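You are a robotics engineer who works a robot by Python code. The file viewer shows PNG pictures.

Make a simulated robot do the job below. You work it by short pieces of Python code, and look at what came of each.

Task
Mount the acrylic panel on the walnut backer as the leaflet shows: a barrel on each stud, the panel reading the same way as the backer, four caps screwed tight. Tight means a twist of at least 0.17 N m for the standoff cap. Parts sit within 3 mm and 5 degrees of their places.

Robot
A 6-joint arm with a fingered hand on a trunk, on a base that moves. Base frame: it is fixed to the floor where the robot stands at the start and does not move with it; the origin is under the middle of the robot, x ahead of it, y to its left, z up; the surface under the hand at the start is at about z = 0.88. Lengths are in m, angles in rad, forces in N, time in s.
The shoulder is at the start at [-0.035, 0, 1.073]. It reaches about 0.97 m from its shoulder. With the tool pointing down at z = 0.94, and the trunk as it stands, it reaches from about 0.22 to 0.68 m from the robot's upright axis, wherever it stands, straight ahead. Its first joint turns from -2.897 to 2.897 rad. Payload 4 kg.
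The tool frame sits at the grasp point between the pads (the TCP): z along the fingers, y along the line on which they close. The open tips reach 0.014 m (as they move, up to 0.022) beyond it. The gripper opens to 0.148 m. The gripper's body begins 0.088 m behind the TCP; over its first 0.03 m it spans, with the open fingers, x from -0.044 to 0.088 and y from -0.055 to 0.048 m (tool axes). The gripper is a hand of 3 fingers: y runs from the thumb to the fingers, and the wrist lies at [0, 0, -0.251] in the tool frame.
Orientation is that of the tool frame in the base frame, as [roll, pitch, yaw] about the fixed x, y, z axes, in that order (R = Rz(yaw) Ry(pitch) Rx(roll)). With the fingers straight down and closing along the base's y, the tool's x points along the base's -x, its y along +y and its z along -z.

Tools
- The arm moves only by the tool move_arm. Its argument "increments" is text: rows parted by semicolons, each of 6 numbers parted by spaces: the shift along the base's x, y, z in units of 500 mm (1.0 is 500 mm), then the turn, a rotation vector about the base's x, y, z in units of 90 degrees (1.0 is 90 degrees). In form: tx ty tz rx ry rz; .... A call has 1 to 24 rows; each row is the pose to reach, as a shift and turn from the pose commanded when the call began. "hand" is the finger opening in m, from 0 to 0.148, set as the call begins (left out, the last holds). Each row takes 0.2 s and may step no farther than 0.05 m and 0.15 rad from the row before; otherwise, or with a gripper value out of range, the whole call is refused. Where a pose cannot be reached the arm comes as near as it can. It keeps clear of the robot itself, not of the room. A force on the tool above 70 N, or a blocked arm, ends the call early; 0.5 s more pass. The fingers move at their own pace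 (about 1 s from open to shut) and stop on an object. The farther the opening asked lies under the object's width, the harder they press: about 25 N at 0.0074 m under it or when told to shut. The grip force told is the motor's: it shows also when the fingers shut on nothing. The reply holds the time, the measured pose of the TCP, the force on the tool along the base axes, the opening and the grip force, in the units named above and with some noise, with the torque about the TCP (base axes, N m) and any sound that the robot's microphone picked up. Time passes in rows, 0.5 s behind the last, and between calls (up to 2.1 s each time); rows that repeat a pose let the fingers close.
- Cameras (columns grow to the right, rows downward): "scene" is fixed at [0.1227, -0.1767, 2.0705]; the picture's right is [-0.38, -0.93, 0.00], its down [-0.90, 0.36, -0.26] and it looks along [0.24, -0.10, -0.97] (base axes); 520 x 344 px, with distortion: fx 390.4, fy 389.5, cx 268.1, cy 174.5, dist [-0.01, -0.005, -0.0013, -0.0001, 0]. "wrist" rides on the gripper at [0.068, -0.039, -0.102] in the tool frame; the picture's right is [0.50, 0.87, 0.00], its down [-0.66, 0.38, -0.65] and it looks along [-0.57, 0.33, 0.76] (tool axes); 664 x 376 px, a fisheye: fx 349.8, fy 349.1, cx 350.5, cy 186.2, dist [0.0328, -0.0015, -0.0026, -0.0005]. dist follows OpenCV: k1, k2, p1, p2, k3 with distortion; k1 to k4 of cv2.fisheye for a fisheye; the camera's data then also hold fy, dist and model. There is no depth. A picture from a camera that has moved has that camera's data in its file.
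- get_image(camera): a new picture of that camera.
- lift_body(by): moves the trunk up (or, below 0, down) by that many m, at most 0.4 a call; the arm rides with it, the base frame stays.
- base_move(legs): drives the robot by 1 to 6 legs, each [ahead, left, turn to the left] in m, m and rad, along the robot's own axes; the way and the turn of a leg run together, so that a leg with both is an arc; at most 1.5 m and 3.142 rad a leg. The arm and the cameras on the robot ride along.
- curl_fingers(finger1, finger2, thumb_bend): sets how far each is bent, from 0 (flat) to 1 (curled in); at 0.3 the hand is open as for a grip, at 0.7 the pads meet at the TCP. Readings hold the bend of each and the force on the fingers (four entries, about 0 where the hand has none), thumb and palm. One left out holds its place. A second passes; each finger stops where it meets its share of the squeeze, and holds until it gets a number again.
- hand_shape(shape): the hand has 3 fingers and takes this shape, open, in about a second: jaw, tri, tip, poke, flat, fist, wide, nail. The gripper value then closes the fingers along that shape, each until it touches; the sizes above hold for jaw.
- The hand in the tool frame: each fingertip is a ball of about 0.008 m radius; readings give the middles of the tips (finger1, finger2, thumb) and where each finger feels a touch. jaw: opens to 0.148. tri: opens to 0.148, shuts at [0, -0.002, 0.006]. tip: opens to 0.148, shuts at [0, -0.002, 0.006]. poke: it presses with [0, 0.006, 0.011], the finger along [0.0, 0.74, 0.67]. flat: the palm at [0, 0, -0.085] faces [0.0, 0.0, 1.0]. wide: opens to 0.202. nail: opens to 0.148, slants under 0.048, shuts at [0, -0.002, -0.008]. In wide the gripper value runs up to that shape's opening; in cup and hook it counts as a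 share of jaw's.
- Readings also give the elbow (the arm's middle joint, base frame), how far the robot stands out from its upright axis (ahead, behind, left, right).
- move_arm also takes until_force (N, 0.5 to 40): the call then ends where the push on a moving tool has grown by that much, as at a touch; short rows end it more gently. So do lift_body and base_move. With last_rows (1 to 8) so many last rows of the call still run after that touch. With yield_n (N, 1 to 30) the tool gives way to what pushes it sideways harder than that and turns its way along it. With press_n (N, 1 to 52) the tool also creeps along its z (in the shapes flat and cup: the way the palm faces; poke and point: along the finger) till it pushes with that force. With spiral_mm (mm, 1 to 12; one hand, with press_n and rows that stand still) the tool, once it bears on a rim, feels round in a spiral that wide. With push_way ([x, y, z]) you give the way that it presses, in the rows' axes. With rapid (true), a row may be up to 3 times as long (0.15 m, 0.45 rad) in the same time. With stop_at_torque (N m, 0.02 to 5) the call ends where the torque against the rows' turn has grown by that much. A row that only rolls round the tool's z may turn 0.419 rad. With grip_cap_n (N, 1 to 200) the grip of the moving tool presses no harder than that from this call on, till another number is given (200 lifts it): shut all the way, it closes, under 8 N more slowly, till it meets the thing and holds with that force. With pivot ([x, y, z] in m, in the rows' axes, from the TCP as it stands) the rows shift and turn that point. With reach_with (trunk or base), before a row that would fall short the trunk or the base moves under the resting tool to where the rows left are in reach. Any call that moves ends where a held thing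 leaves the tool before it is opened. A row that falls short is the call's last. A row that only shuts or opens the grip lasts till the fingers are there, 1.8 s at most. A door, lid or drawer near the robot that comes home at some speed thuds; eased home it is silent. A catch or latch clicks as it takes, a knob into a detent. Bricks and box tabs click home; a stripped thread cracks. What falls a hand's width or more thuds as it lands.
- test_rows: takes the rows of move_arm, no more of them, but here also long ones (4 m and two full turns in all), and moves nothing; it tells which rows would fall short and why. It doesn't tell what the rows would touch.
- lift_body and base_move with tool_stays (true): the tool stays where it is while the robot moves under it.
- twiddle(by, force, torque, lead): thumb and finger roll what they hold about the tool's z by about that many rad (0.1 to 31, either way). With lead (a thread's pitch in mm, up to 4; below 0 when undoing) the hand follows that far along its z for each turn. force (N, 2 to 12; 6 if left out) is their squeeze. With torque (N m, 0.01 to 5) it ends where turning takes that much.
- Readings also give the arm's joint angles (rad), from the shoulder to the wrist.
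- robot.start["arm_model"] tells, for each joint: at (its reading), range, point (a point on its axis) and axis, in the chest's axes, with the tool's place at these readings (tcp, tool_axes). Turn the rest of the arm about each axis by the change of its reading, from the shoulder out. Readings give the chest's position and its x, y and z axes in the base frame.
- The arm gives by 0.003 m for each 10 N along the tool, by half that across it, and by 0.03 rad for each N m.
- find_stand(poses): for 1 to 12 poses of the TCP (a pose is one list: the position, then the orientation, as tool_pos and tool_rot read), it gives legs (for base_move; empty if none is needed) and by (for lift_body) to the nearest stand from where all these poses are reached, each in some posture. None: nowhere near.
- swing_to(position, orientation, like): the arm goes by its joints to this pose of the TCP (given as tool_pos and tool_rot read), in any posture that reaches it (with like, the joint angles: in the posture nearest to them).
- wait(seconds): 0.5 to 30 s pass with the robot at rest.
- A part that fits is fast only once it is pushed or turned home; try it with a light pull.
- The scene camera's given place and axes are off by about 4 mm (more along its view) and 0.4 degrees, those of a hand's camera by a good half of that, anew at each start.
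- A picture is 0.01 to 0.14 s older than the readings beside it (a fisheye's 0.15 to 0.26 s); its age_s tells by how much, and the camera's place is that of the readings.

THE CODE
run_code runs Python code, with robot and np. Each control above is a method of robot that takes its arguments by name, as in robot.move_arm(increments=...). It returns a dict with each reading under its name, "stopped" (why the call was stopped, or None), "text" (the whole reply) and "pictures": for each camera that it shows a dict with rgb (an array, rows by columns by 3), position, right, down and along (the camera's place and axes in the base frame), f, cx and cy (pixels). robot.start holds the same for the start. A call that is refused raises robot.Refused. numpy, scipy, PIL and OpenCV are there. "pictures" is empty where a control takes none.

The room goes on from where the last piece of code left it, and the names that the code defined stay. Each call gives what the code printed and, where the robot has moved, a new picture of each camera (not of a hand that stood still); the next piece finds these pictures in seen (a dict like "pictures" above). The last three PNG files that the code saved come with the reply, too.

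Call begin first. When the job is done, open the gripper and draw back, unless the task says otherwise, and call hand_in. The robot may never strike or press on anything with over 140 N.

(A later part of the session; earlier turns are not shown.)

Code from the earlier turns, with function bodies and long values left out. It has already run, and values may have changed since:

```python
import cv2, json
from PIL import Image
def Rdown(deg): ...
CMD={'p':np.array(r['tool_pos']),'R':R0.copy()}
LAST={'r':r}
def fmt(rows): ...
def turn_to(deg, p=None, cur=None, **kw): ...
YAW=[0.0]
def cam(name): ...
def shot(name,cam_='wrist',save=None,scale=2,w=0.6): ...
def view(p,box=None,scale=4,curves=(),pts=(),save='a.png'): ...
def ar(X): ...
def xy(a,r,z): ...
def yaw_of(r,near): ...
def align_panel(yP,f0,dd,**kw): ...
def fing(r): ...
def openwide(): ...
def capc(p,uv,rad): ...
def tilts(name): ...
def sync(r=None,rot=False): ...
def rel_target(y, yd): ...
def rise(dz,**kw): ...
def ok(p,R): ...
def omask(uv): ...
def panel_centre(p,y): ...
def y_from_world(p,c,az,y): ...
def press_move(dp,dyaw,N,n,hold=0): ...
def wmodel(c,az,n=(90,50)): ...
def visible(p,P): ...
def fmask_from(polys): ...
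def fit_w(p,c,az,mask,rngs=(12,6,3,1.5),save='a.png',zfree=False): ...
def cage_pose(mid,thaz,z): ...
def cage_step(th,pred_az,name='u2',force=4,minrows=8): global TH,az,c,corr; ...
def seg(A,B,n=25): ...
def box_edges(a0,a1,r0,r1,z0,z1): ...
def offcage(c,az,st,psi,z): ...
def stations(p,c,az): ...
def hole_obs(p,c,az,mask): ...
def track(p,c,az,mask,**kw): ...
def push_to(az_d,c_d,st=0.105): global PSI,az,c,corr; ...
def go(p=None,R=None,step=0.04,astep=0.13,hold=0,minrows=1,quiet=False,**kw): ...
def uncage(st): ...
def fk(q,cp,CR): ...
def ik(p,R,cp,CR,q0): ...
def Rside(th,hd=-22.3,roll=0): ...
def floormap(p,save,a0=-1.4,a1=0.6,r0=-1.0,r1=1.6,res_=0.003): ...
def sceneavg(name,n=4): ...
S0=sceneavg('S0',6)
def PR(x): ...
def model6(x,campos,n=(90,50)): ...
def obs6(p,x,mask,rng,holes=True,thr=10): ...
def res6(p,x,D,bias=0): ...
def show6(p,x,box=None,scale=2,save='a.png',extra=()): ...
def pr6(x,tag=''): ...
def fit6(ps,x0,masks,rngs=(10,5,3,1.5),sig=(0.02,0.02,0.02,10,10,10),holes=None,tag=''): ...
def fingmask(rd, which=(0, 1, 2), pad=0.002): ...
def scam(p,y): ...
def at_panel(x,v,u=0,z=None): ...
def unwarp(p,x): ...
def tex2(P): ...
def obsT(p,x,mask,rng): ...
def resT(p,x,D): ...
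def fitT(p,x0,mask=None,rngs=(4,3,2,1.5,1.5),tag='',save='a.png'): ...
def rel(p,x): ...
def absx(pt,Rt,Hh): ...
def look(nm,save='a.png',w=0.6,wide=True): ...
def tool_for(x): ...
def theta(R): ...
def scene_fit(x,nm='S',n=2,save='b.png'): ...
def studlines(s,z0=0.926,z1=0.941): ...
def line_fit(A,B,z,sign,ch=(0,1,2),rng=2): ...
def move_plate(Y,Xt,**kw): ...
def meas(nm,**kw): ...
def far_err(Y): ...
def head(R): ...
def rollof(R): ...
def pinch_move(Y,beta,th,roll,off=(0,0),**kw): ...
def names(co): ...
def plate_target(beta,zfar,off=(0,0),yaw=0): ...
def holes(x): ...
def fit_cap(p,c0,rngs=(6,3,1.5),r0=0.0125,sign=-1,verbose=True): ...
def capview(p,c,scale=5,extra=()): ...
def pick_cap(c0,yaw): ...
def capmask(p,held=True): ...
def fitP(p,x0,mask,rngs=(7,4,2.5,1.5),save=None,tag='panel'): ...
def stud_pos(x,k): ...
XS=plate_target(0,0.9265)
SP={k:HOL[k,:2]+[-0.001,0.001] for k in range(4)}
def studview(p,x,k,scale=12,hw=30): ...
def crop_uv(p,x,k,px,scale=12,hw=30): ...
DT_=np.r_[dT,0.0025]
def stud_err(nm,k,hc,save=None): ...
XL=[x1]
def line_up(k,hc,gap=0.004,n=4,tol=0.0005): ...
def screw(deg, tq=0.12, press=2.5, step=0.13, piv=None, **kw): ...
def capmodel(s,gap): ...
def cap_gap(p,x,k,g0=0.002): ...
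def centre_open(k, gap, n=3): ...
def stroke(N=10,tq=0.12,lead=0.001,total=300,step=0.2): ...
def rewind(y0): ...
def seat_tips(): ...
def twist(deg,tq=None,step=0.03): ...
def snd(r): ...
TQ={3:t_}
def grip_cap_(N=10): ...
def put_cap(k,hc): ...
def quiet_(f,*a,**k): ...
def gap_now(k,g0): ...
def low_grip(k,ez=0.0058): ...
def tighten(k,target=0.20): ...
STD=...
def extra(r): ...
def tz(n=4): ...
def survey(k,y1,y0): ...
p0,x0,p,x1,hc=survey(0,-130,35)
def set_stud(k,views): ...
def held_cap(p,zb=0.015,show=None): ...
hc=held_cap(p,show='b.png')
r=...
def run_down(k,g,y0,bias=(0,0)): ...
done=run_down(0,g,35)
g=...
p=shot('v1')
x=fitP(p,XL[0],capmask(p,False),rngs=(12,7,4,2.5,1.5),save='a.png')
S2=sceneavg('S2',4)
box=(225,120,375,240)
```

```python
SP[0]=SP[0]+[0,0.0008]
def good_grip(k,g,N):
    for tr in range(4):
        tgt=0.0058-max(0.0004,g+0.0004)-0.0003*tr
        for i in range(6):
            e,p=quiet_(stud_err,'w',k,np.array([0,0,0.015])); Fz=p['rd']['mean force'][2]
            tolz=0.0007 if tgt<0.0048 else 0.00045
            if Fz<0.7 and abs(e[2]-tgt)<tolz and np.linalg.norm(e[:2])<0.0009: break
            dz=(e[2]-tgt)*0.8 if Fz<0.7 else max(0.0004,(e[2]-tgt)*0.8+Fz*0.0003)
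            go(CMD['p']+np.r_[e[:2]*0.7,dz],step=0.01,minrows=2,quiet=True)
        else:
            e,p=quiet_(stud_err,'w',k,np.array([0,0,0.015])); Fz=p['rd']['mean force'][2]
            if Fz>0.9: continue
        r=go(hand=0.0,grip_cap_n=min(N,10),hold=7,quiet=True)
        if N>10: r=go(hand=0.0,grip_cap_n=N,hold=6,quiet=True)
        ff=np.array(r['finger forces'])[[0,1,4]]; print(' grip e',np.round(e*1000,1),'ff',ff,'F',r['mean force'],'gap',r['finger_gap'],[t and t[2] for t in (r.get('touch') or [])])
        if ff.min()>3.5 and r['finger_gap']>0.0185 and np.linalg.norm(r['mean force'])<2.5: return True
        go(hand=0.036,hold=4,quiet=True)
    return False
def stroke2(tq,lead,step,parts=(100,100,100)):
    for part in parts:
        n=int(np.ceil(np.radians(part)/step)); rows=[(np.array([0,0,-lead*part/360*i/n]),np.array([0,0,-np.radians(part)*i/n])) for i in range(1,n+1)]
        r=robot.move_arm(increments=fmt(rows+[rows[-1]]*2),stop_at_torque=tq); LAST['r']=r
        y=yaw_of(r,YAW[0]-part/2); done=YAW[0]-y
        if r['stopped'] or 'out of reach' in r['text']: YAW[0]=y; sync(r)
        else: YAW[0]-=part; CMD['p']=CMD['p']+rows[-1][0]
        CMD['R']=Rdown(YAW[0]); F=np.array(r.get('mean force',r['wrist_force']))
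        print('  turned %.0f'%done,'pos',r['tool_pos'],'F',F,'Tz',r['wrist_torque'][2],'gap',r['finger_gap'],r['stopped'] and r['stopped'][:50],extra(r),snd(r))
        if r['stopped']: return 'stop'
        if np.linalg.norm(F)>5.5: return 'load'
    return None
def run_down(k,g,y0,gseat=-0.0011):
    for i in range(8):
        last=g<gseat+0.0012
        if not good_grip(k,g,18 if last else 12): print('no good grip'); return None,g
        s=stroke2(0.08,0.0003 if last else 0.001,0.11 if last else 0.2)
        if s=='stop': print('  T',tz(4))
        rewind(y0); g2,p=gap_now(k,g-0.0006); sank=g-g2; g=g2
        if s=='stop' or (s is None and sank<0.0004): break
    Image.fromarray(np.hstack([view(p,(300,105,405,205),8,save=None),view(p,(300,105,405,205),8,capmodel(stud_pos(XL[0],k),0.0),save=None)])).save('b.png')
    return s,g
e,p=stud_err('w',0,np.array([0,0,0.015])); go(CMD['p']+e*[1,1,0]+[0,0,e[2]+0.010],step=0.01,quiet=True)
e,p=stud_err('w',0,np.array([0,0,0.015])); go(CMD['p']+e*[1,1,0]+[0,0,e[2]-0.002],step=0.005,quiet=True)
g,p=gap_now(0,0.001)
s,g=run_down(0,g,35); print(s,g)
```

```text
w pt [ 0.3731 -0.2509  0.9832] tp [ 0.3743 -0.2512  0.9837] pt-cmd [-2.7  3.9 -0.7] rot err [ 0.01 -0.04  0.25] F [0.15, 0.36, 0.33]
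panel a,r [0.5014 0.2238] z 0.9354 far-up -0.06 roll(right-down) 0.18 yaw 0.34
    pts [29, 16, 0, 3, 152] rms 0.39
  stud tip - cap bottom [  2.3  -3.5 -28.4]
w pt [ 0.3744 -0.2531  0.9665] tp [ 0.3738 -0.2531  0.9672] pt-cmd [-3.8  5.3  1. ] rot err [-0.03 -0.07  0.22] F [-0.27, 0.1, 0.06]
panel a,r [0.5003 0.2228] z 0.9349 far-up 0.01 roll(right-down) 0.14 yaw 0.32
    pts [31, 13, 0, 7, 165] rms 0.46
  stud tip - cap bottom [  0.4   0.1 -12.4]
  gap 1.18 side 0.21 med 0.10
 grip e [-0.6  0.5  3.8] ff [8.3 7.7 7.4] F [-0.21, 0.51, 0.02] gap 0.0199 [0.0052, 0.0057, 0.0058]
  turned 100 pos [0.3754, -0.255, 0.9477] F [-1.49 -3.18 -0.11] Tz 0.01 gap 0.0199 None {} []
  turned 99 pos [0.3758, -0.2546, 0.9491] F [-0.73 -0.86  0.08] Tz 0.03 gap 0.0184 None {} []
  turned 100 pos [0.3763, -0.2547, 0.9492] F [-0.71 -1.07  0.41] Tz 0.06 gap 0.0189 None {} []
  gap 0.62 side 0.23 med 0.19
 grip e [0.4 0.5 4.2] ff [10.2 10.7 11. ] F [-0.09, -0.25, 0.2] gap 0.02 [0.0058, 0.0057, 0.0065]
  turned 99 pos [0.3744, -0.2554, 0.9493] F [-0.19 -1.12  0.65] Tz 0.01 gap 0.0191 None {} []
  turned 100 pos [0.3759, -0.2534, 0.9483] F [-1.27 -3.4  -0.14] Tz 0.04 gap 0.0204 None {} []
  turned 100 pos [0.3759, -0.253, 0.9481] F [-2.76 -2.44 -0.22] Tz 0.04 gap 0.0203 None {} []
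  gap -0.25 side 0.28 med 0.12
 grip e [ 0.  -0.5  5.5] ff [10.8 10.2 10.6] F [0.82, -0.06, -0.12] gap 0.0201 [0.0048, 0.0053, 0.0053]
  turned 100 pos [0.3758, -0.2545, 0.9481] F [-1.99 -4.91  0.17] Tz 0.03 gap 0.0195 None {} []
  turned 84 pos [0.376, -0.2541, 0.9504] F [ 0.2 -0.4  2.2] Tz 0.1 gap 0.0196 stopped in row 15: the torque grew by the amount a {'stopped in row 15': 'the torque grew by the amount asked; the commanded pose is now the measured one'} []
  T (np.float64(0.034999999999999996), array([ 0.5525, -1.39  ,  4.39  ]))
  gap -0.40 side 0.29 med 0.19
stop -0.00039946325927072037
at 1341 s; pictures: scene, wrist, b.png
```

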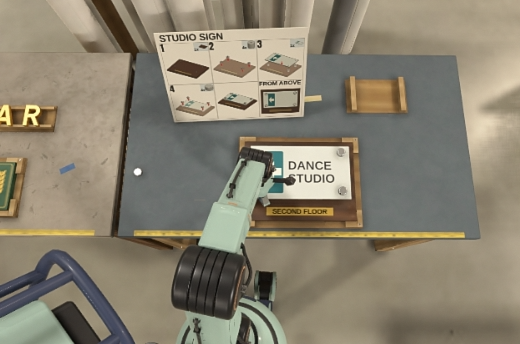

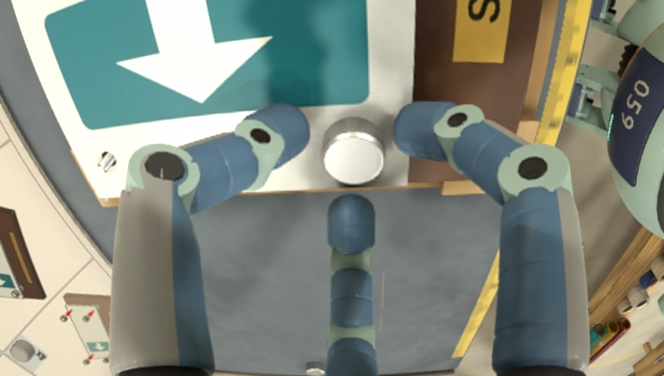

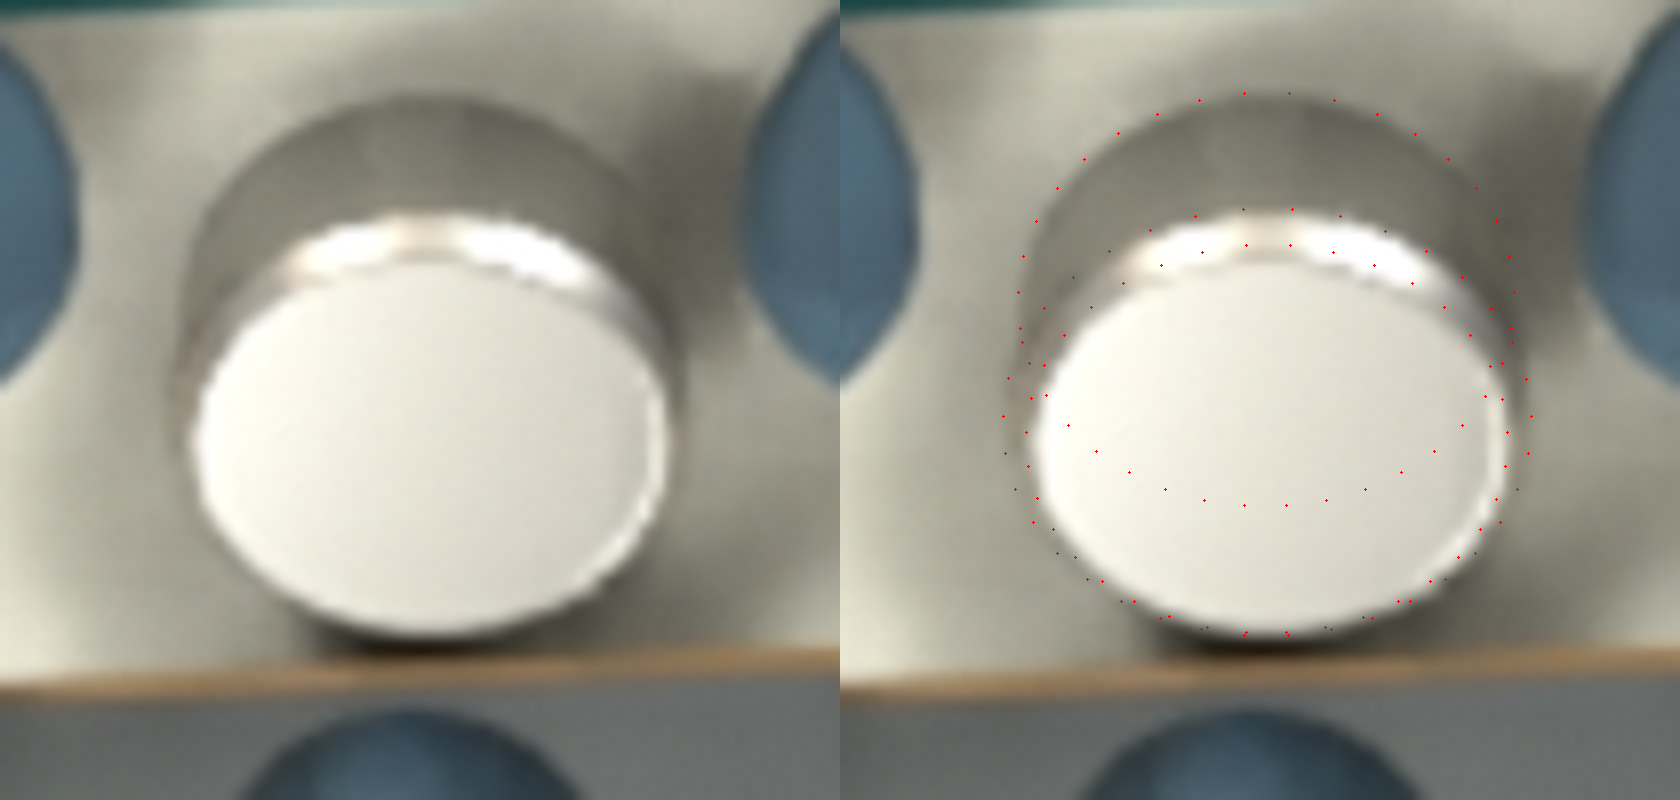

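```python
STD|={'sound'}-{'sound'}
def extra(r): return {k:v for k,v in r.items() if k not in STD and not k.startswith('stopped')}
def tighten(k,target=0.205,nmax=26):
    t_,F=tz(3); hist=[t_]; print('start T %.3f'%t_,F)
    for i in range(nmax):
        if np.hypot(*F[:2])>2.2: go(CMD['p']+np.r_[F[:2]*0.00018,0],quiet=True)
        r=twist(4 if t_<0.17 else 3,step=0.02); t_,F=tz(4); hist.append(t_)
        print(' yaw %.1f T first %.2f mean %.3f'%(yaw_of(r,YAW[0]),r['wrist_torque'][2],t_),np.round(F,1),'z',r['tool_pos'][2],r['finger_gap'],[t and t[2] for t in (LAST['r'].get('touch') or [])],extra(r),snd(r))
        if t_<max(hist)-0.07 or F[2]>5.5 or np.hypot(*F[:2])>6: print(' grip lost'); return None
        if t_>target:
            t2,F=tz(8); print(' confirm %.3f'%t2,np.round(F,1))
            if t2>target-0.008: TQ[k]=t2; return t2
    return None
if good_grip(0,-0.0011,40): print(tighten(0))
go(hand=0.036,hold=4,quiet=True); print('open',tz(5))
```

```text
grip e [ 0.3 -0.8  5.8] ff [21.7 18.9 22.6] F [0.73, -2.35, 0.21] gap 0.0178 [0.0086, 0.0044, 0.005]
 grip e [ 0.2 -0.8  5. ] ff [15.2 13.6 15.2] F [-0.01, 0.69, -0.1] gap 0.0227 [0.0051, 0.0061, 0.0051]
start T -0.030 [ 0.0933  0.48   -0.01  ]
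 yaw 31.0 T first 0.07 mean 0.060 [2.  2.9 0.2] z 0.9477 0.0234 [0.0051, 0.0051, 0.005] {} []
 yaw 27.0 T first 0.12 mean 0.083 [-1.2  2.   7.9] z 0.95 0.0231 [0.0104, 0.0094, 0.0096] {} []
 grip lost
None
open (np.float64(0.004), array([-0.036,  0.036,  0.002]))
at 1373 s; pictures: scene, wrist
```

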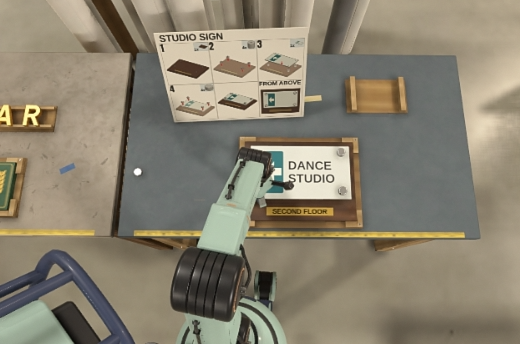

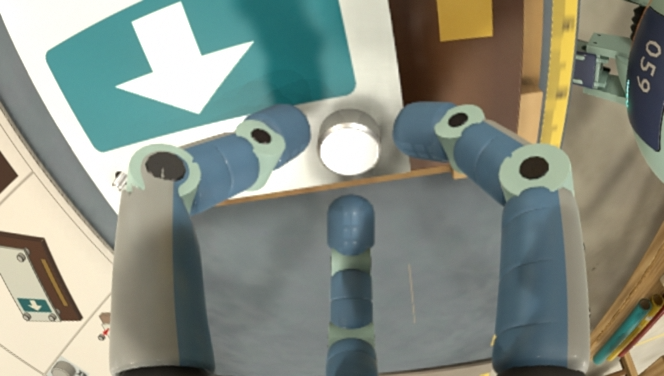

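```python
go(CMD['p']+[0,0,0.03],step=0.01,quiet=True); turn_to(35,quiet=True)
r=robot.hand_shape(shape='nail'); r=go(hand=0.036,hold=6,quiet=True); fing(r)
def anymask(p):
    m1=capmask(p,False)
    return lambda uv:m1(uv)&((uv[:,1]<95)|(uv[:,0]<95))
def nail_err(k,save=None):
    p=quiet_(shot,'w'); x=quiet_(fitP,p,XL[0],anymask(p),save=save); XL[0]=x
    s=stud_pos(x,k)+[0,0,0.0006]+p['Rt']@DT_-p['pt']; tipz=np.mean([t[2] for t in p['rd']['fingertips']])
    print('  stud foot - TCP',np.round(s*1000,1),'tip centres over panel %.1f'%((-s[2]-tipz)*1000),p['rd']['mean force']); return s,p
s,p=nail_err(0)
go(CMD['p']+s*[1,1,0]+[0,0,s[2]+0.008],step=0.008,quiet=True); s,p=nail_err(0)
go(CMD['p']+s*[1,1,0]*0.8,quiet=True)
r=go(CMD['p']+[0,0,-0.011],step=0.001,until_force=2.5); fing(r)
s,p=nail_err(0,'a.png'); fing(p['rd'])
```

```text
bend [0.65, 0.65, 0.54] ff [0.1, 0.0, 0.0, 0.1, 0.1, 0.1] F [0.14, -0.05, -0.1] tips [[0.0228, 0.0125, -0.0082], [-0.022, 0.0132, -0.0081], [-0.0008, -0.0264, -0.0078]] touch None None
  stud foot - TCP [  0.5  -1.3 -46.4] tip centres over panel 54.5 [-0.23, -0.15, 0.01]
  stud foot - TCP [-1.7 -0.2 -6.9] tip centres over panel 15.0 [-0.06, -0.2, 0.09]
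t1386 pos [0.3746, -0.2539, 0.9333] yaw 34.6 z [-0.003 -0.006 -1.   ] F [0.6, 0.3, 1.5] T [-0.02, 0.0, 0.03] gap 0.036 gf 0.1 q7 -2.791 stop: stopped in row 12: the force on the tool changed by as much as was asked; the commanded pose now lies on the row's line, as far along as the tool got []
 bend [0.65, 0.65, 0.54] ff [0.2, 0.5, 0.0, 0.0, 0.1, 0.0] F [0.6, 0.3, 1.5] tips [[0.0228, 0.0125, -0.0082], [-0.022, 0.0132, -0.0081], [-0.0008, -0.0264, -0.0078]] touch [None, [-0.0185, 0.0114, -0.0005], None] stopped in row 12: the force on the tool changed by as much as was asked; the commanded pose now lies on the row's line, as far along as the tool got
  stud foot - TCP [ 0.8 -0.5  0.2] tip centres over panel 7.8 [0.05, 0.53, 2.24]
 bend [0.65, 0.65, 0.54] ff [0.1, 0.6, 0.0, 0.0, 0.0, 0.0] F [0.05, 0.53, 2.24] tips [[0.0228, 0.0125, -0.0082], [-0.022, 0.0132, -0.0081], [-0.0008, -0.0264, -0.0078]] touch [None, [-0.0178, 0.0106, 0.0007], None] None
at 1386 s; pictures: scene, wrist, a.png
```

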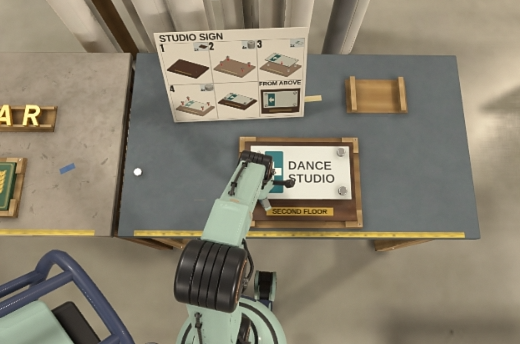

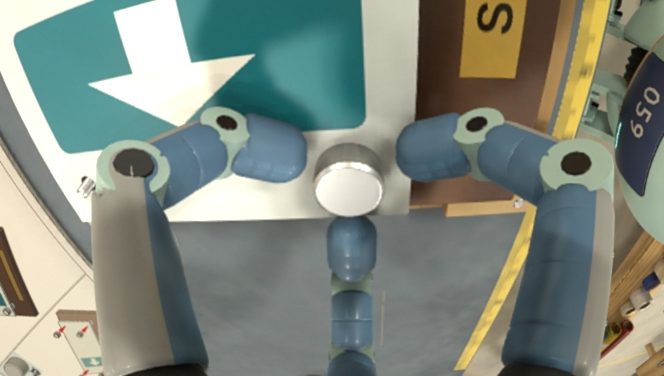

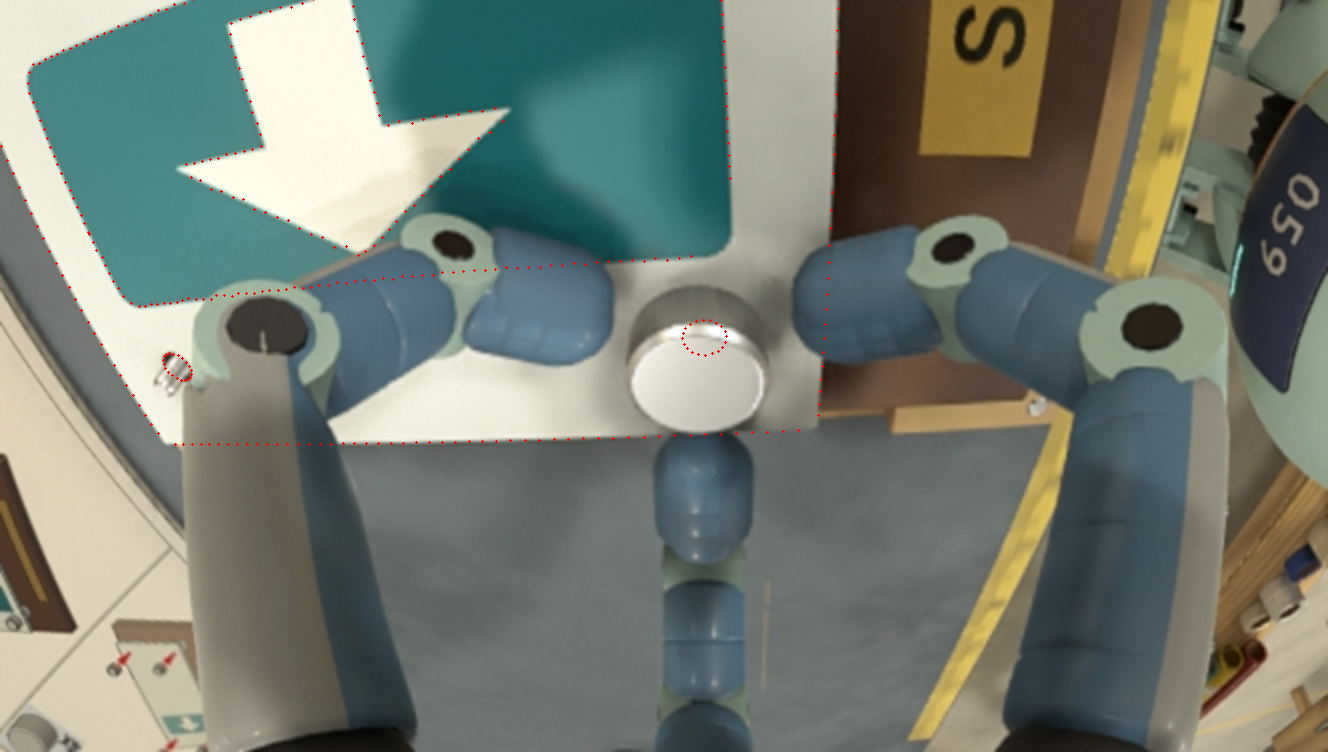

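```python
def nail_grip(k,N=40,h=0.0083):
    for i in range(7):
        s,p=nail_err(k); Fz=p['rd']['mean force'][2]; dz=h+(s[2]-0.008)
        if Fz<0.9 and abs(dz)<0.0005 and np.linalg.norm(s[:2])<0.0009: break
        go(CMD['p']+np.r_[s[:2]*0.7,dz*0.8 if Fz<0.9 else max(0.0003,dz*0.8+Fz*0.0002)],step=0.008,minrows=2,quiet=True)
    r=go(hand=0.0,grip_cap_n=min(N,10),hold=7,quiet=True); fing(r)
    if N>10: r=go(hand=0.0,grip_cap_n=N,hold=7,quiet=True); fing(r)
    print(' gap',r['finger_gap'],'gf',r['gripper_force']); return r
r=nail_grip(0)
if np.linalg.norm(r['mean force'])<3.5: print(tighten(0))
p=shot('z'); fing(p['rd'])
```

```text
stud foot - TCP [ 0.8 -0.5  0.2] tip centres over panel 7.8 [-0.29, 0.22, 2.33]
  stud foot - TCP [-0.7  1.  -0.1] tip centres over panel 8.1 [-0.02, 0.15, 0.69]
  stud foot - TCP [ 0.3 -0.5 -0.3] tip centres over panel 8.3 [0.06, 0.74, 0.28]
 bend [0.71, 0.71, 0.57] ff [6.4, 6.2, 0.0, 0.1, 4.8, 0.0] F [-0.28, 0.82, 0.35] tips [[0.0153, 0.0095, -0.0075], [-0.0135, 0.0086, -0.0079], [0.0007, -0.0185, -0.0088]] touch [[0.0114, 0.0043, -0.0027], [-0.009, 0.0068, -0.0008], [-0.0001, -0.014, -0.0074]] None
 bend [0.71, 0.71, 0.58] ff [21.5, 20.6, 0.0, 0.0, 19.5, 0.1] F [-0.08, 0.71, 0.12] tips [[0.0153, 0.0095, -0.0075], [-0.0135, 0.0086, -0.0079], [-0.0006, -0.0176, -0.0077]] touch [[0.0118, 0.0041, -0.0022], [-0.0092, 0.0066, -0.0011], [-0.0004, -0.0128, -0.0046]] None
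 gap 0.0181 gf 25.3
start T -0.117 [ 0.0367 -0.1867  0.1667]
 yaw 30.6 T first 0.07 mean 0.035 [-0.1 -0.5  0. ] z 0.9332 0.0181 [-0.0025, -0.0015, -0.0044] {} []
 yaw 26.9 T first 0.11 mean 0.148 [-0.3 -0.4 -0.2] z 0.9341 0.0174 [-0.0022, -0.0012, -0.0052] {} []
 yaw 23.0 T first 0.16 mean 0.145 [-0.1 -0.6  0.2] z 0.9341 0.0176 [-0.0019, 0.0004, -0.005] {} []
 yaw 19.1 T first 0.16 mean 0.160 [ 1.1 -3.4  0.2] z 0.934 0.0175 [-0.0025, -0.0007, -0.0054] {} []
 yaw 14.9 T first 0.19 mean 0.150 [-0.   0.4 -0. ] z 0.9341 0.0175 [-0.0021, 0.0001, -0.0049] {} []
 yaw 11.2 T first 0.21 mean 0.195 [-0.1 -0.4  0.1] z 0.9341 0.0175 [-0.002, 0.0, -0.0046] {} []
 yaw 8.1 T first 0.21 mean 0.215 [-0.2 -0.4  0. ] z 0.9341 0.0175 [-0.0024, 0.0001, -0.0044] {} []
 confirm 0.191 [-0.1 -0.2  0.1]
 yaw 5.4 T first 0.25 mean 0.205 [ 0.  -0.2 -0. ] z 0.9341 0.0175 [-0.0017, -0.0001, -0.0053] {} []
 yaw 2.2 T first 0.24 mean 0.225 [-0.1  0.1  2.7] z 0.934 0.0175 [-0.0019, 0.0005, -0.0056] {} []
 confirm 0.217 [-0.   0.1  2.5]
0.2175
z pt [ 0.3753 -0.2544  0.934 ] tp [ 0.3755 -0.2547  0.9341] pt-cmd [ 0.4 -0.2 -0.4] rot err [-0.1   0.26  0.18] F [-0.12, -0.06, 2.7]
 bend [0.71, 0.71, 0.58] ff [20.2, 24.0, 0.0, 0.0, 17.6, 0.0] F [-0.12, -0.06, 2.7] tips [[0.0155, 0.0097, -0.0079], [-0.0138, 0.0086, -0.0078], [0.0006, -0.0174, -0.0078]] touch [[0.0114, 0.0056, -0.0018], [-0.0097, 0.0052, 0.0], [0.0004, -0.0129, -0.0049]] None
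at 1432 s; pictures: scene, wrist
```

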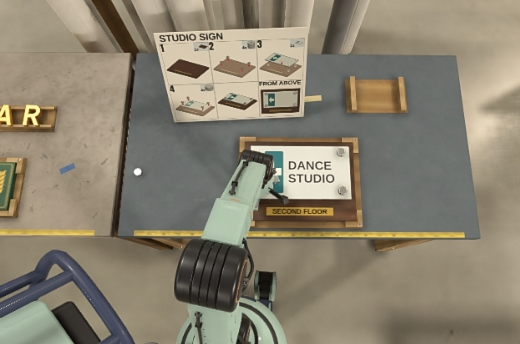

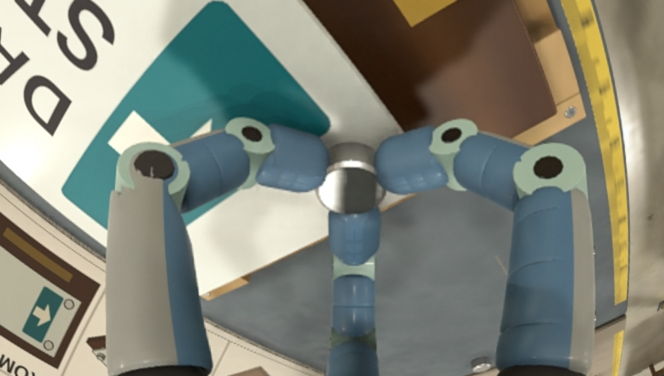

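```python
r=go(hand=0.036,hold=5,quiet=True); print(extra(r),'open',tz(8))
go(np.r_[CMD['p'][:2],1.0],step=0.012,quiet=True)
C1=np.array([0.580,0.070,0.891])
turn_to(-100,xy(0.48,-0.1,1.02),quiet=True); turn_to(-100,np.r_[C1[:2],1.0],quiet=True)
r=robot.hand_shape(shape='tip'); go(hand=0.042,hold=5,quiet=True)
p,c1=pick_cap(C1,-100)
Image.fromarray(np.hstack([capview(cam('p2'),c1),capview(p,c1)])).save('b.png')
```

```text
{} open (np.float64(0.00375), array([0.035 , 0.0987, 0.755 ]))
t1450 pos [0.5809, 0.0692, 0.9423] yaw -100.0 z [-0.008  0.009 -1.   ] F [0.2, 0.6, 0.3] T [0.01, -0.04, -0.01] gap 0.0435 gf 0.0 q7 0.44 stop: None []
p1 pt [0.5801 0.0683 0.9426] tp [0.5803 0.0675 0.9428] pt-cmd [ 0.1 -1.7 -2.4] rot err [ 0.49  0.38 -0.02] F [-0.09, 0.03, 0.07]
  cap [0.5795 0.0695 0.0123] pts 48 med 0.24
p2 pt [0.5805 0.0712 0.9114] tp [0.5805 0.0714 0.9117] pt-cmd [ 1.1 -0.  -1.6] rot err [ 0.5   0.33 -0.01] F [0.17, -0.23, 0.15]
  cap [0.5794 0.0686 0.0125] pts 48 med 0.23
  e [-1.1 -2.6]
p2 pt [0.58   0.0693 0.9122] tp [0.5797 0.0684 0.9128] pt-cmd [ 1.4  0.2 -0.8] rot err [0.44 0.36 0.01] F [0.19, -0.22, -0.02]
  cap [0.5798 0.0692 0.0125] pts 48 med 0.25
  e [-0.2 -0.1]
t1456 pos [0.5797, 0.0691, 0.8952] yaw -100.0 z [-0.002  0.008 -1.   ] F [-0.4, 0.3, 1.5] T [-0.05, -0.02, 0.01] gap 0.0433 gf 0.1 q7 0.447 stop: stopped in row 12: the force on the tool changed by as much as was asked; the commanded pose now lies on the row's line, as far along as the tool got []
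 bend [0.59, 0.59, 0.58] ff [0.1, 1.8, 0.1, 0.0, 0.0, 0.0] F [-0.4, 0.3, 1.5] tips [[0.0248, 0.0143, 0.0053], [-0.0253, 0.0134, 0.0059], [-0.0007, -0.0292, 0.0062]] touch [None, [-0.0231, 0.0142, 0.0144], None] stopped in row 12: the force on the tool changed by as much as was asked; the commanded pose now lies on the row's line, as far along as the tool got
p3 pt [0.5795 0.0691 0.895 ] tp [0.5796 0.0691 0.8952] pt-cmd [-0.2  0.  -0.2] rot err [ 0.39  0.3  -0.02] F [0.21, 0.16, 1.78]
  cap [0.5804 0.0688 0.0127] pts 48 med 0.18
  e [ 0.9 -0.3 -5. ]
 bend [0.59, 0.59, 0.58] ff [0.1, 2.2, 0.1, 0.1, 0.1, 0.1] F [0.21, 0.16, 1.78] tips [[0.0248, 0.0143, 0.0053], [-0.0253, 0.0134, 0.0059], [-0.0007, -0.0292, 0.0062]] touch [None, [-0.0242, 0.0147, 0.0154], None] None
at 1456 s; pictures: scene, wrist, b.png
```

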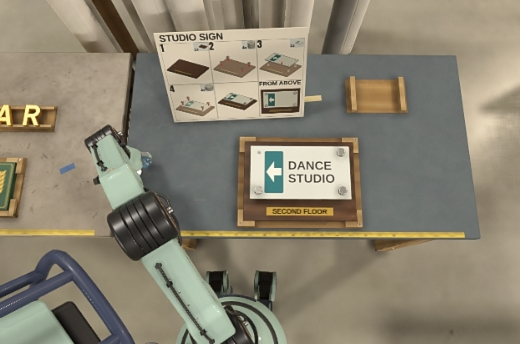

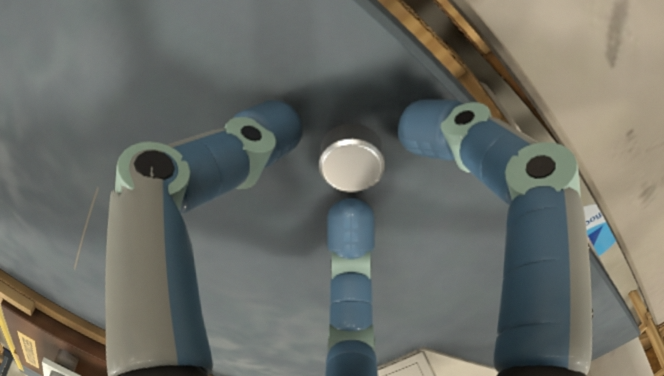

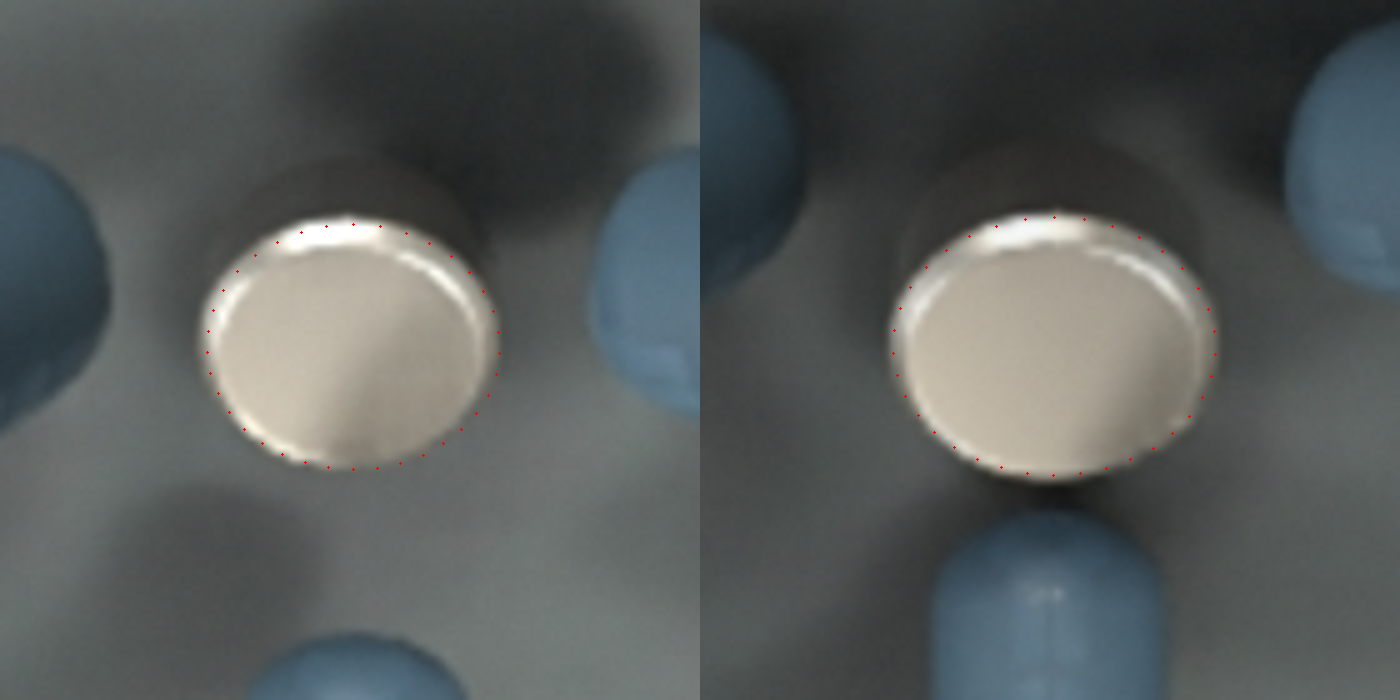

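```python
r=go(hand=0.0,grip_cap_n=10,hold=7,quiet=True); fing(r); assert 0.018<r['finger_gap']<0.027
r=go(CMD['p']+[0,0,0.016],step=0.004,quiet=True); assert not r['stopped']
r=go([CMD['p'][0],CMD['p'][1],1.0],step=0.015,quiet=True); fing(r); assert not r['stopped'] and 0.018<r['finger_gap']<0.027
XS[5]+=0.4
p0,x0,p,x1,hc=survey(1,-130,35)
```

```text
bend [0.65, 0.66, 0.63] ff [8.2, 8.1, 0.0, 0.0, 7.8, 0.1] F [0.13, -0.23, 1.09] tips [[0.015, 0.009, 0.0059], [-0.016, 0.0083, 0.0049], [-0.0002, -0.0182, 0.0049]] touch [[0.0117, 0.0067, 0.0057], [-0.0102, 0.0055, 0.005], [-0.0007, -0.013, 0.0043]] None
 bend [0.65, 0.66, 0.63] ff [8.4, 7.6, 0.0, 0.1, 8.1, 0.0] F [0.1, 0.6, -0.8] tips [[0.0153, 0.0091, 0.0046], [-0.0145, 0.0078, 0.0043], [-0.0002, -0.0182, 0.0049]] touch [[0.0117, 0.0054, 0.0048], [-0.0097, 0.0056, 0.005], [0.0001, -0.0127, 0.0049]] None
q0 pt [ 0.4847 -0.3017  0.9844] tp [ 0.4842 -0.3022  0.9848] pt-cmd [-2.1 -1.4 -2.6] rot err [ 0.42 -0.03 -0.13] F [0.07, 0.02, -0.07]
panel a,r [0.5005 0.2208] z 0.9353 far-up 0.20 roll(right-down) -0.04 yaw 0.06
    pts [8, 31, 25, 50, 428] rms 0.35
q1 pt [ 0.4861 -0.3009  0.9866] tp [ 0.4857 -0.3011  0.9875] pt-cmd [-0.7 -0.6 -0.4] rot err [-0.17  0.2  -0.3 ] F [0.17, -0.2, -0.42]
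panel a,r [0.5011 0.2237] z 0.9346 far-up 0.48 roll(right-down) -0.03 yaw 0.10
    pts [17, 25, 0, 15, 144] rms 0.41
stud, corrected [ 0.4848 -0.301   0.9329]
stud, corrected [ 0.487  -0.2992  0.9325]
  cap in hand (camera) [ 1.59 -0.05] true [ 0.63  0.08 15.  ]
at 1472 s; pictures: scene, wrist, a.png, b.png, c.png
```

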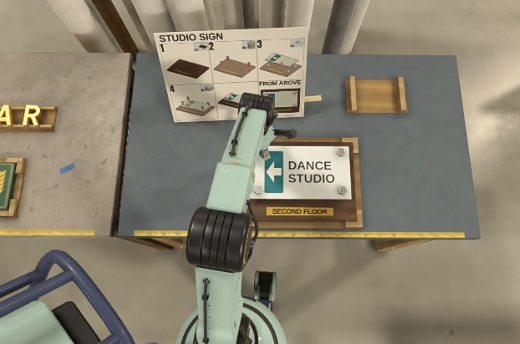

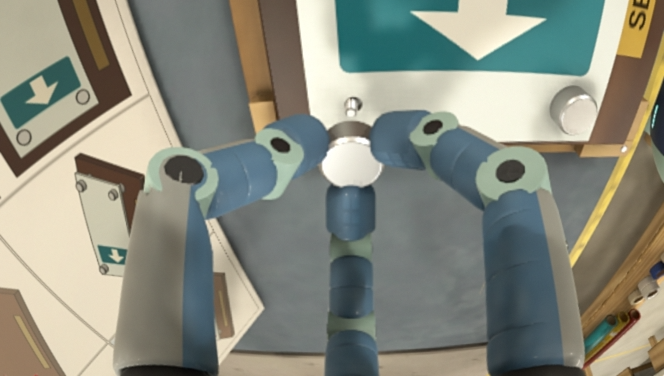

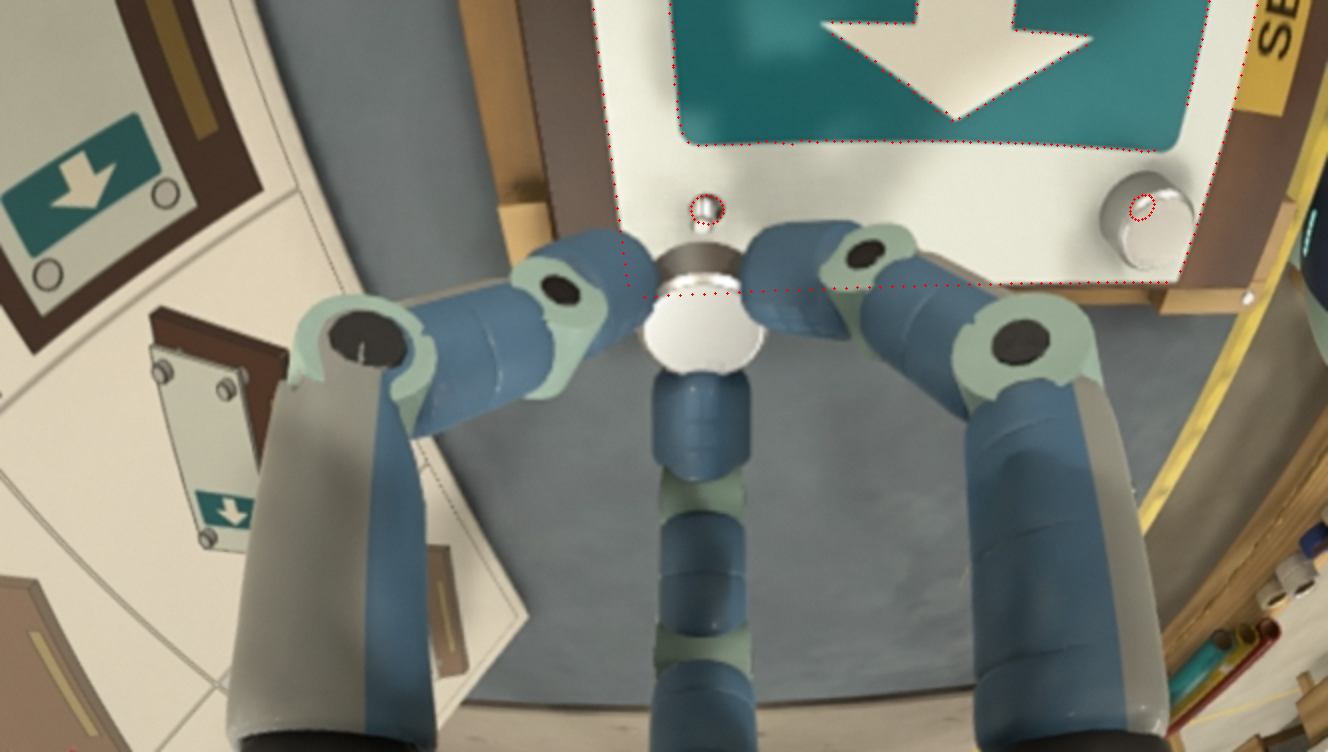

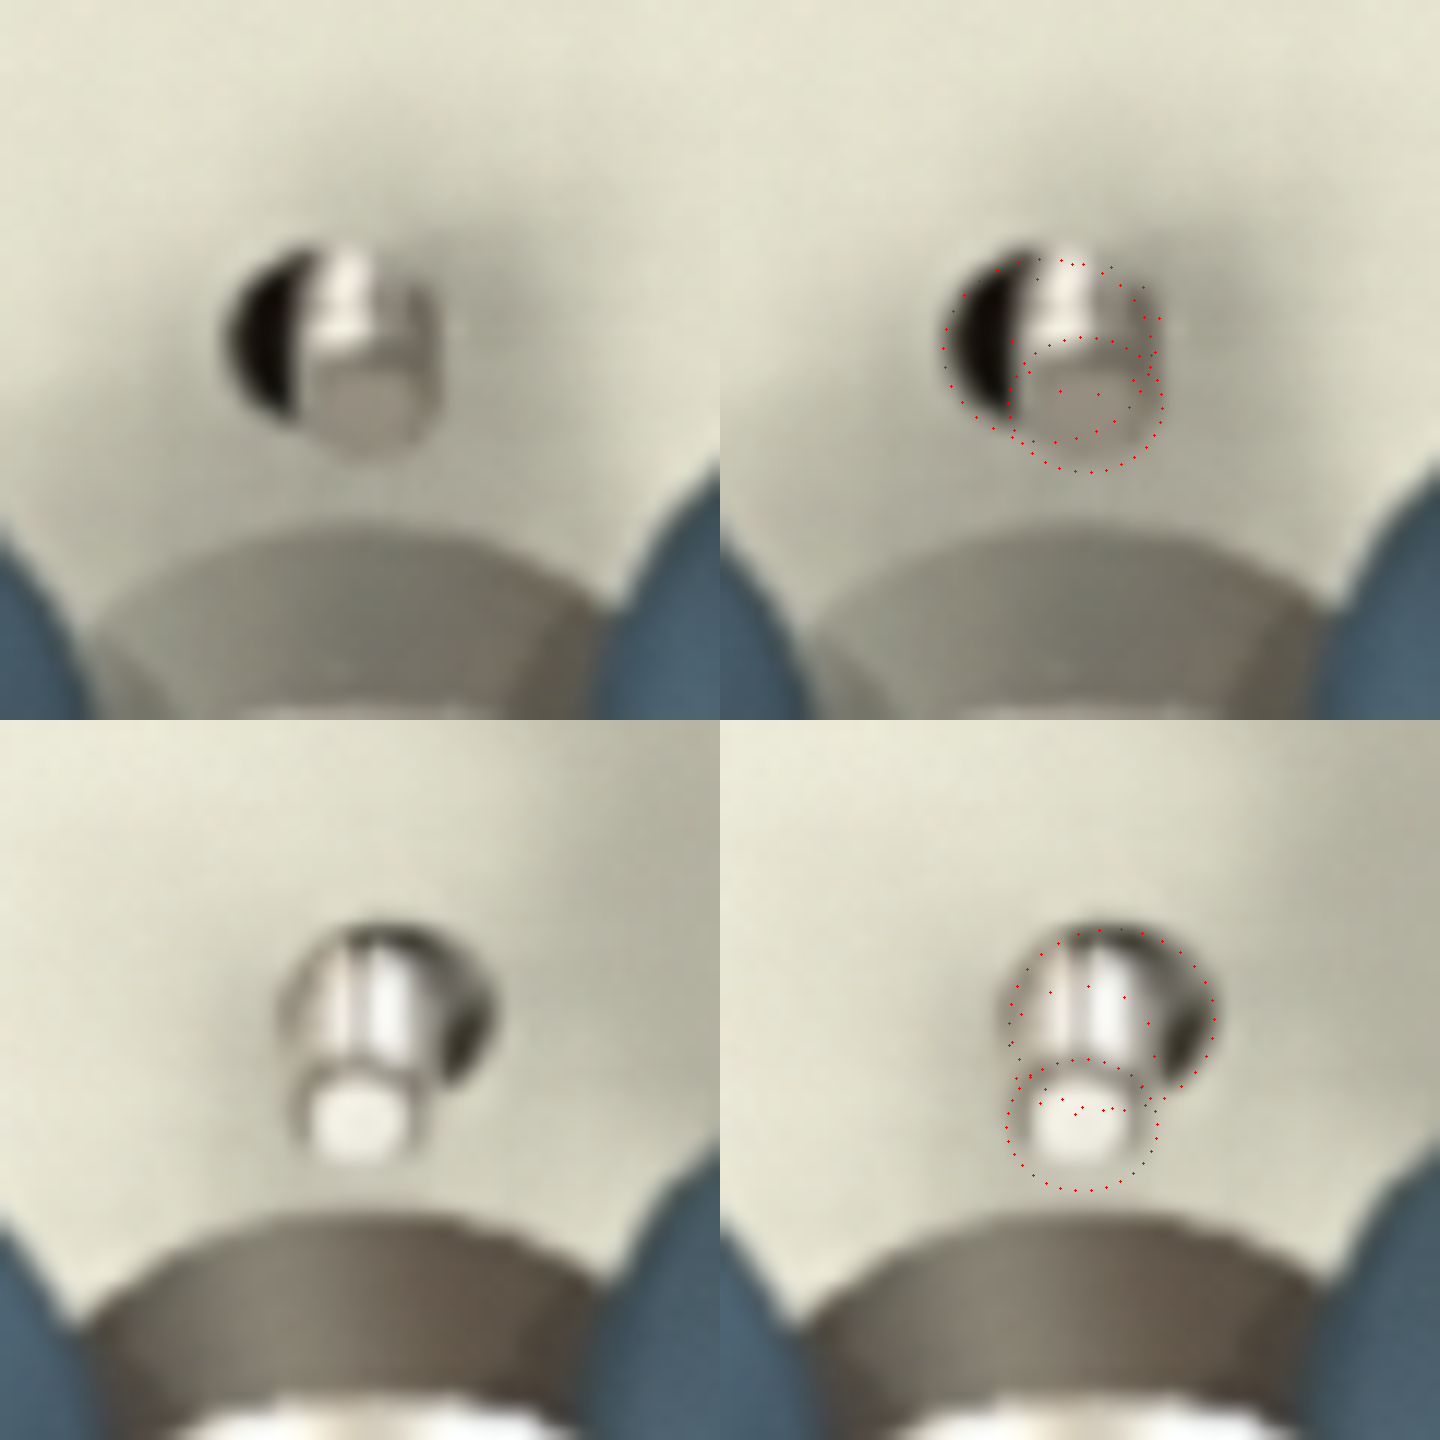

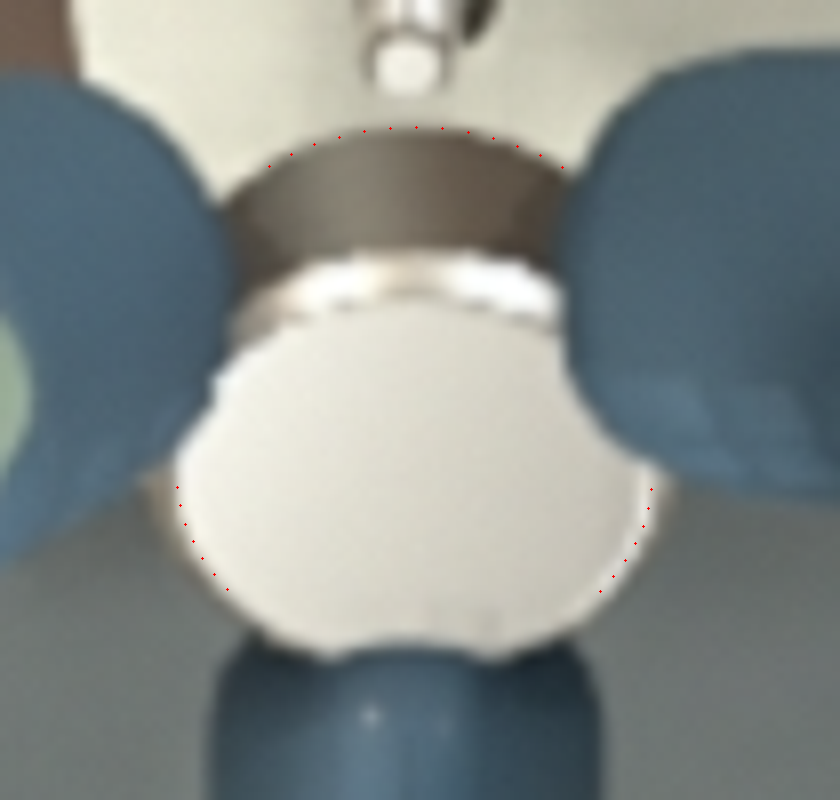

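```python
set_stud(1,[(p0,x0,(366,406)),(p,x1,(359,402))])
e=put_cap(1,hc)
if e[2]>0.0017:
    r=screw(90,press=2,piv=hc)
    if not r['stopped']: r=screw(150,press=None,piv=hc)
    if not r['stopped'] and r['tool_pos'][2]<0.9535:
        rewind(35); g,p=gap_now(1,0.002)
        Image.fromarray(np.hstack([view(p,(300,105,405,205),8,save=None),view(p,(300,105,405,205),8,capmodel(stud_pos(XL[0],1),0.0),save=None)])).save('b.png')
```

```text
[[-1.11  1.39]
 [-1.3   1.46]]
l pt [ 0.486  -0.3009  0.9866] tp [ 0.4857 -0.3011  0.9874] pt-cmd [-0.8 -0.6 -0.4] rot err [-0.17  0.2  -0.31] F [0.1, -0.25, -0.32]
panel a,r [0.5011 0.2238] z 0.9347 far-up 0.53 roll(right-down) -0.04 yaw 0.13
    pts [17, 25, 0, 17, 144] rms 0.41
  stud tip - cap bottom [  1.6   1.9 -32.6]
l pt [ 0.4882 -0.2986  0.9563] tp [ 0.4884 -0.2982  0.9575] pt-cmd [-0.2 -0.1 -1.2] rot err [-0.13  0.25 -0.29] F [-0.08, 0.33, -0.18]
panel a,r [0.5009 0.2235] z 0.9348 far-up 0.39 roll(right-down) -0.05 yaw 0.18
    pts [14, 19, 0, 13, 151] rms 0.54
  stud tip - cap bottom [-0.8 -0.1 -2.3]
l pt [ 0.4882 -0.2985  0.9563] tp [ 0.4884 -0.2982  0.9575] pt-cmd [ 0.4 -0.  -1.2] rot err [-0.13  0.25 -0.29] F [0.26, 0.17, -0.21]
panel a,r [0.5009 0.2235] z 0.9347 far-up 0.35 roll(right-down) -0.07 yaw 0.20
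    pts [14, 19, 0, 13, 151] rms 0.55
  stud tip - cap bottom [-0.8 -0.  -2.4]
l pt [ 0.4882 -0.2985  0.9563] tp [ 0.4884 -0.2982  0.9575] pt-cmd [ 1.  -0.  -1.2] rot err [-0.13  0.25 -0.29] F [0.16, -0.11, -0.41]
panel a,r [0.5009 0.2235] z 0.9347 far-up 0.34 roll(right-down) -0.07 yaw 0.20
    pts [14, 19, 0, 13, 150] rms 0.54
  stud tip - cap bottom [-0.8 -0.  -2.5]
l pt [ 0.4868 -0.2993  0.9564] tp [ 0.4874 -0.2995  0.9563] pt-cmd [ 0.1 -0.7 -1.1] rot err [-0.15  0.22 -0.33] F [-0.18, -0.09, -0.29]
panel a,r [0.5008 0.2246] z 0.9349 far-up 0.35 roll(right-down) -0.08 yaw 0.17
    pts [14, 20, 0, 13, 150] rms 0.52
  stud tip - cap bottom [ 0.1 -0.4 -2.4]
t1480 pos [0.4853, -0.2987, 0.9524] yaw 34.7 z [-0.004 -0.002 -1.   ] F [2.5, -1.4, -0.2] T [0.02, -0.05, 0.03] gap 0.0228 gf 10.1 q7 -2.737 stop: stopped in row 6: the force on the tool changed by as much as was asked; the commanded pose now lies on the row's line, as far along as the tool got []
d1 pt [ 0.4863 -0.299   0.9519] tp [ 0.4853 -0.2985  0.9524] pt-cmd [ 1.  -0.3 -0.5] rot err [-0.19  0.13 -0.31] F [2.17, -2.84, 0.68]
panel a,r [0.5007 0.2239] z 0.9347 far-up 0.31 roll(right-down) -0.20 yaw 0.22
    pts [14, 17, 0, 18, 153] rms 0.55
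  stud tip - cap bottom [0.7 0.2 1.6]
 bend [0.65, 0.66, 0.64] ff [6.6, 6.6, 0.0, 0.0, 10.5, 0.0] F [2.17, -2.84, 0.68] tips [[0.0157, 0.0069, 0.0056], [-0.0147, 0.0064, 0.0052], [-0.0002, -0.0182, 0.0049]] touch [[0.0119, 0.0052, 0.0051], [-0.0097, 0.0043, 0.0061], [0.0, -0.0133, 0.0054]] None
at 1480 s; pictures: scene, wrist, a.png, c.png
```

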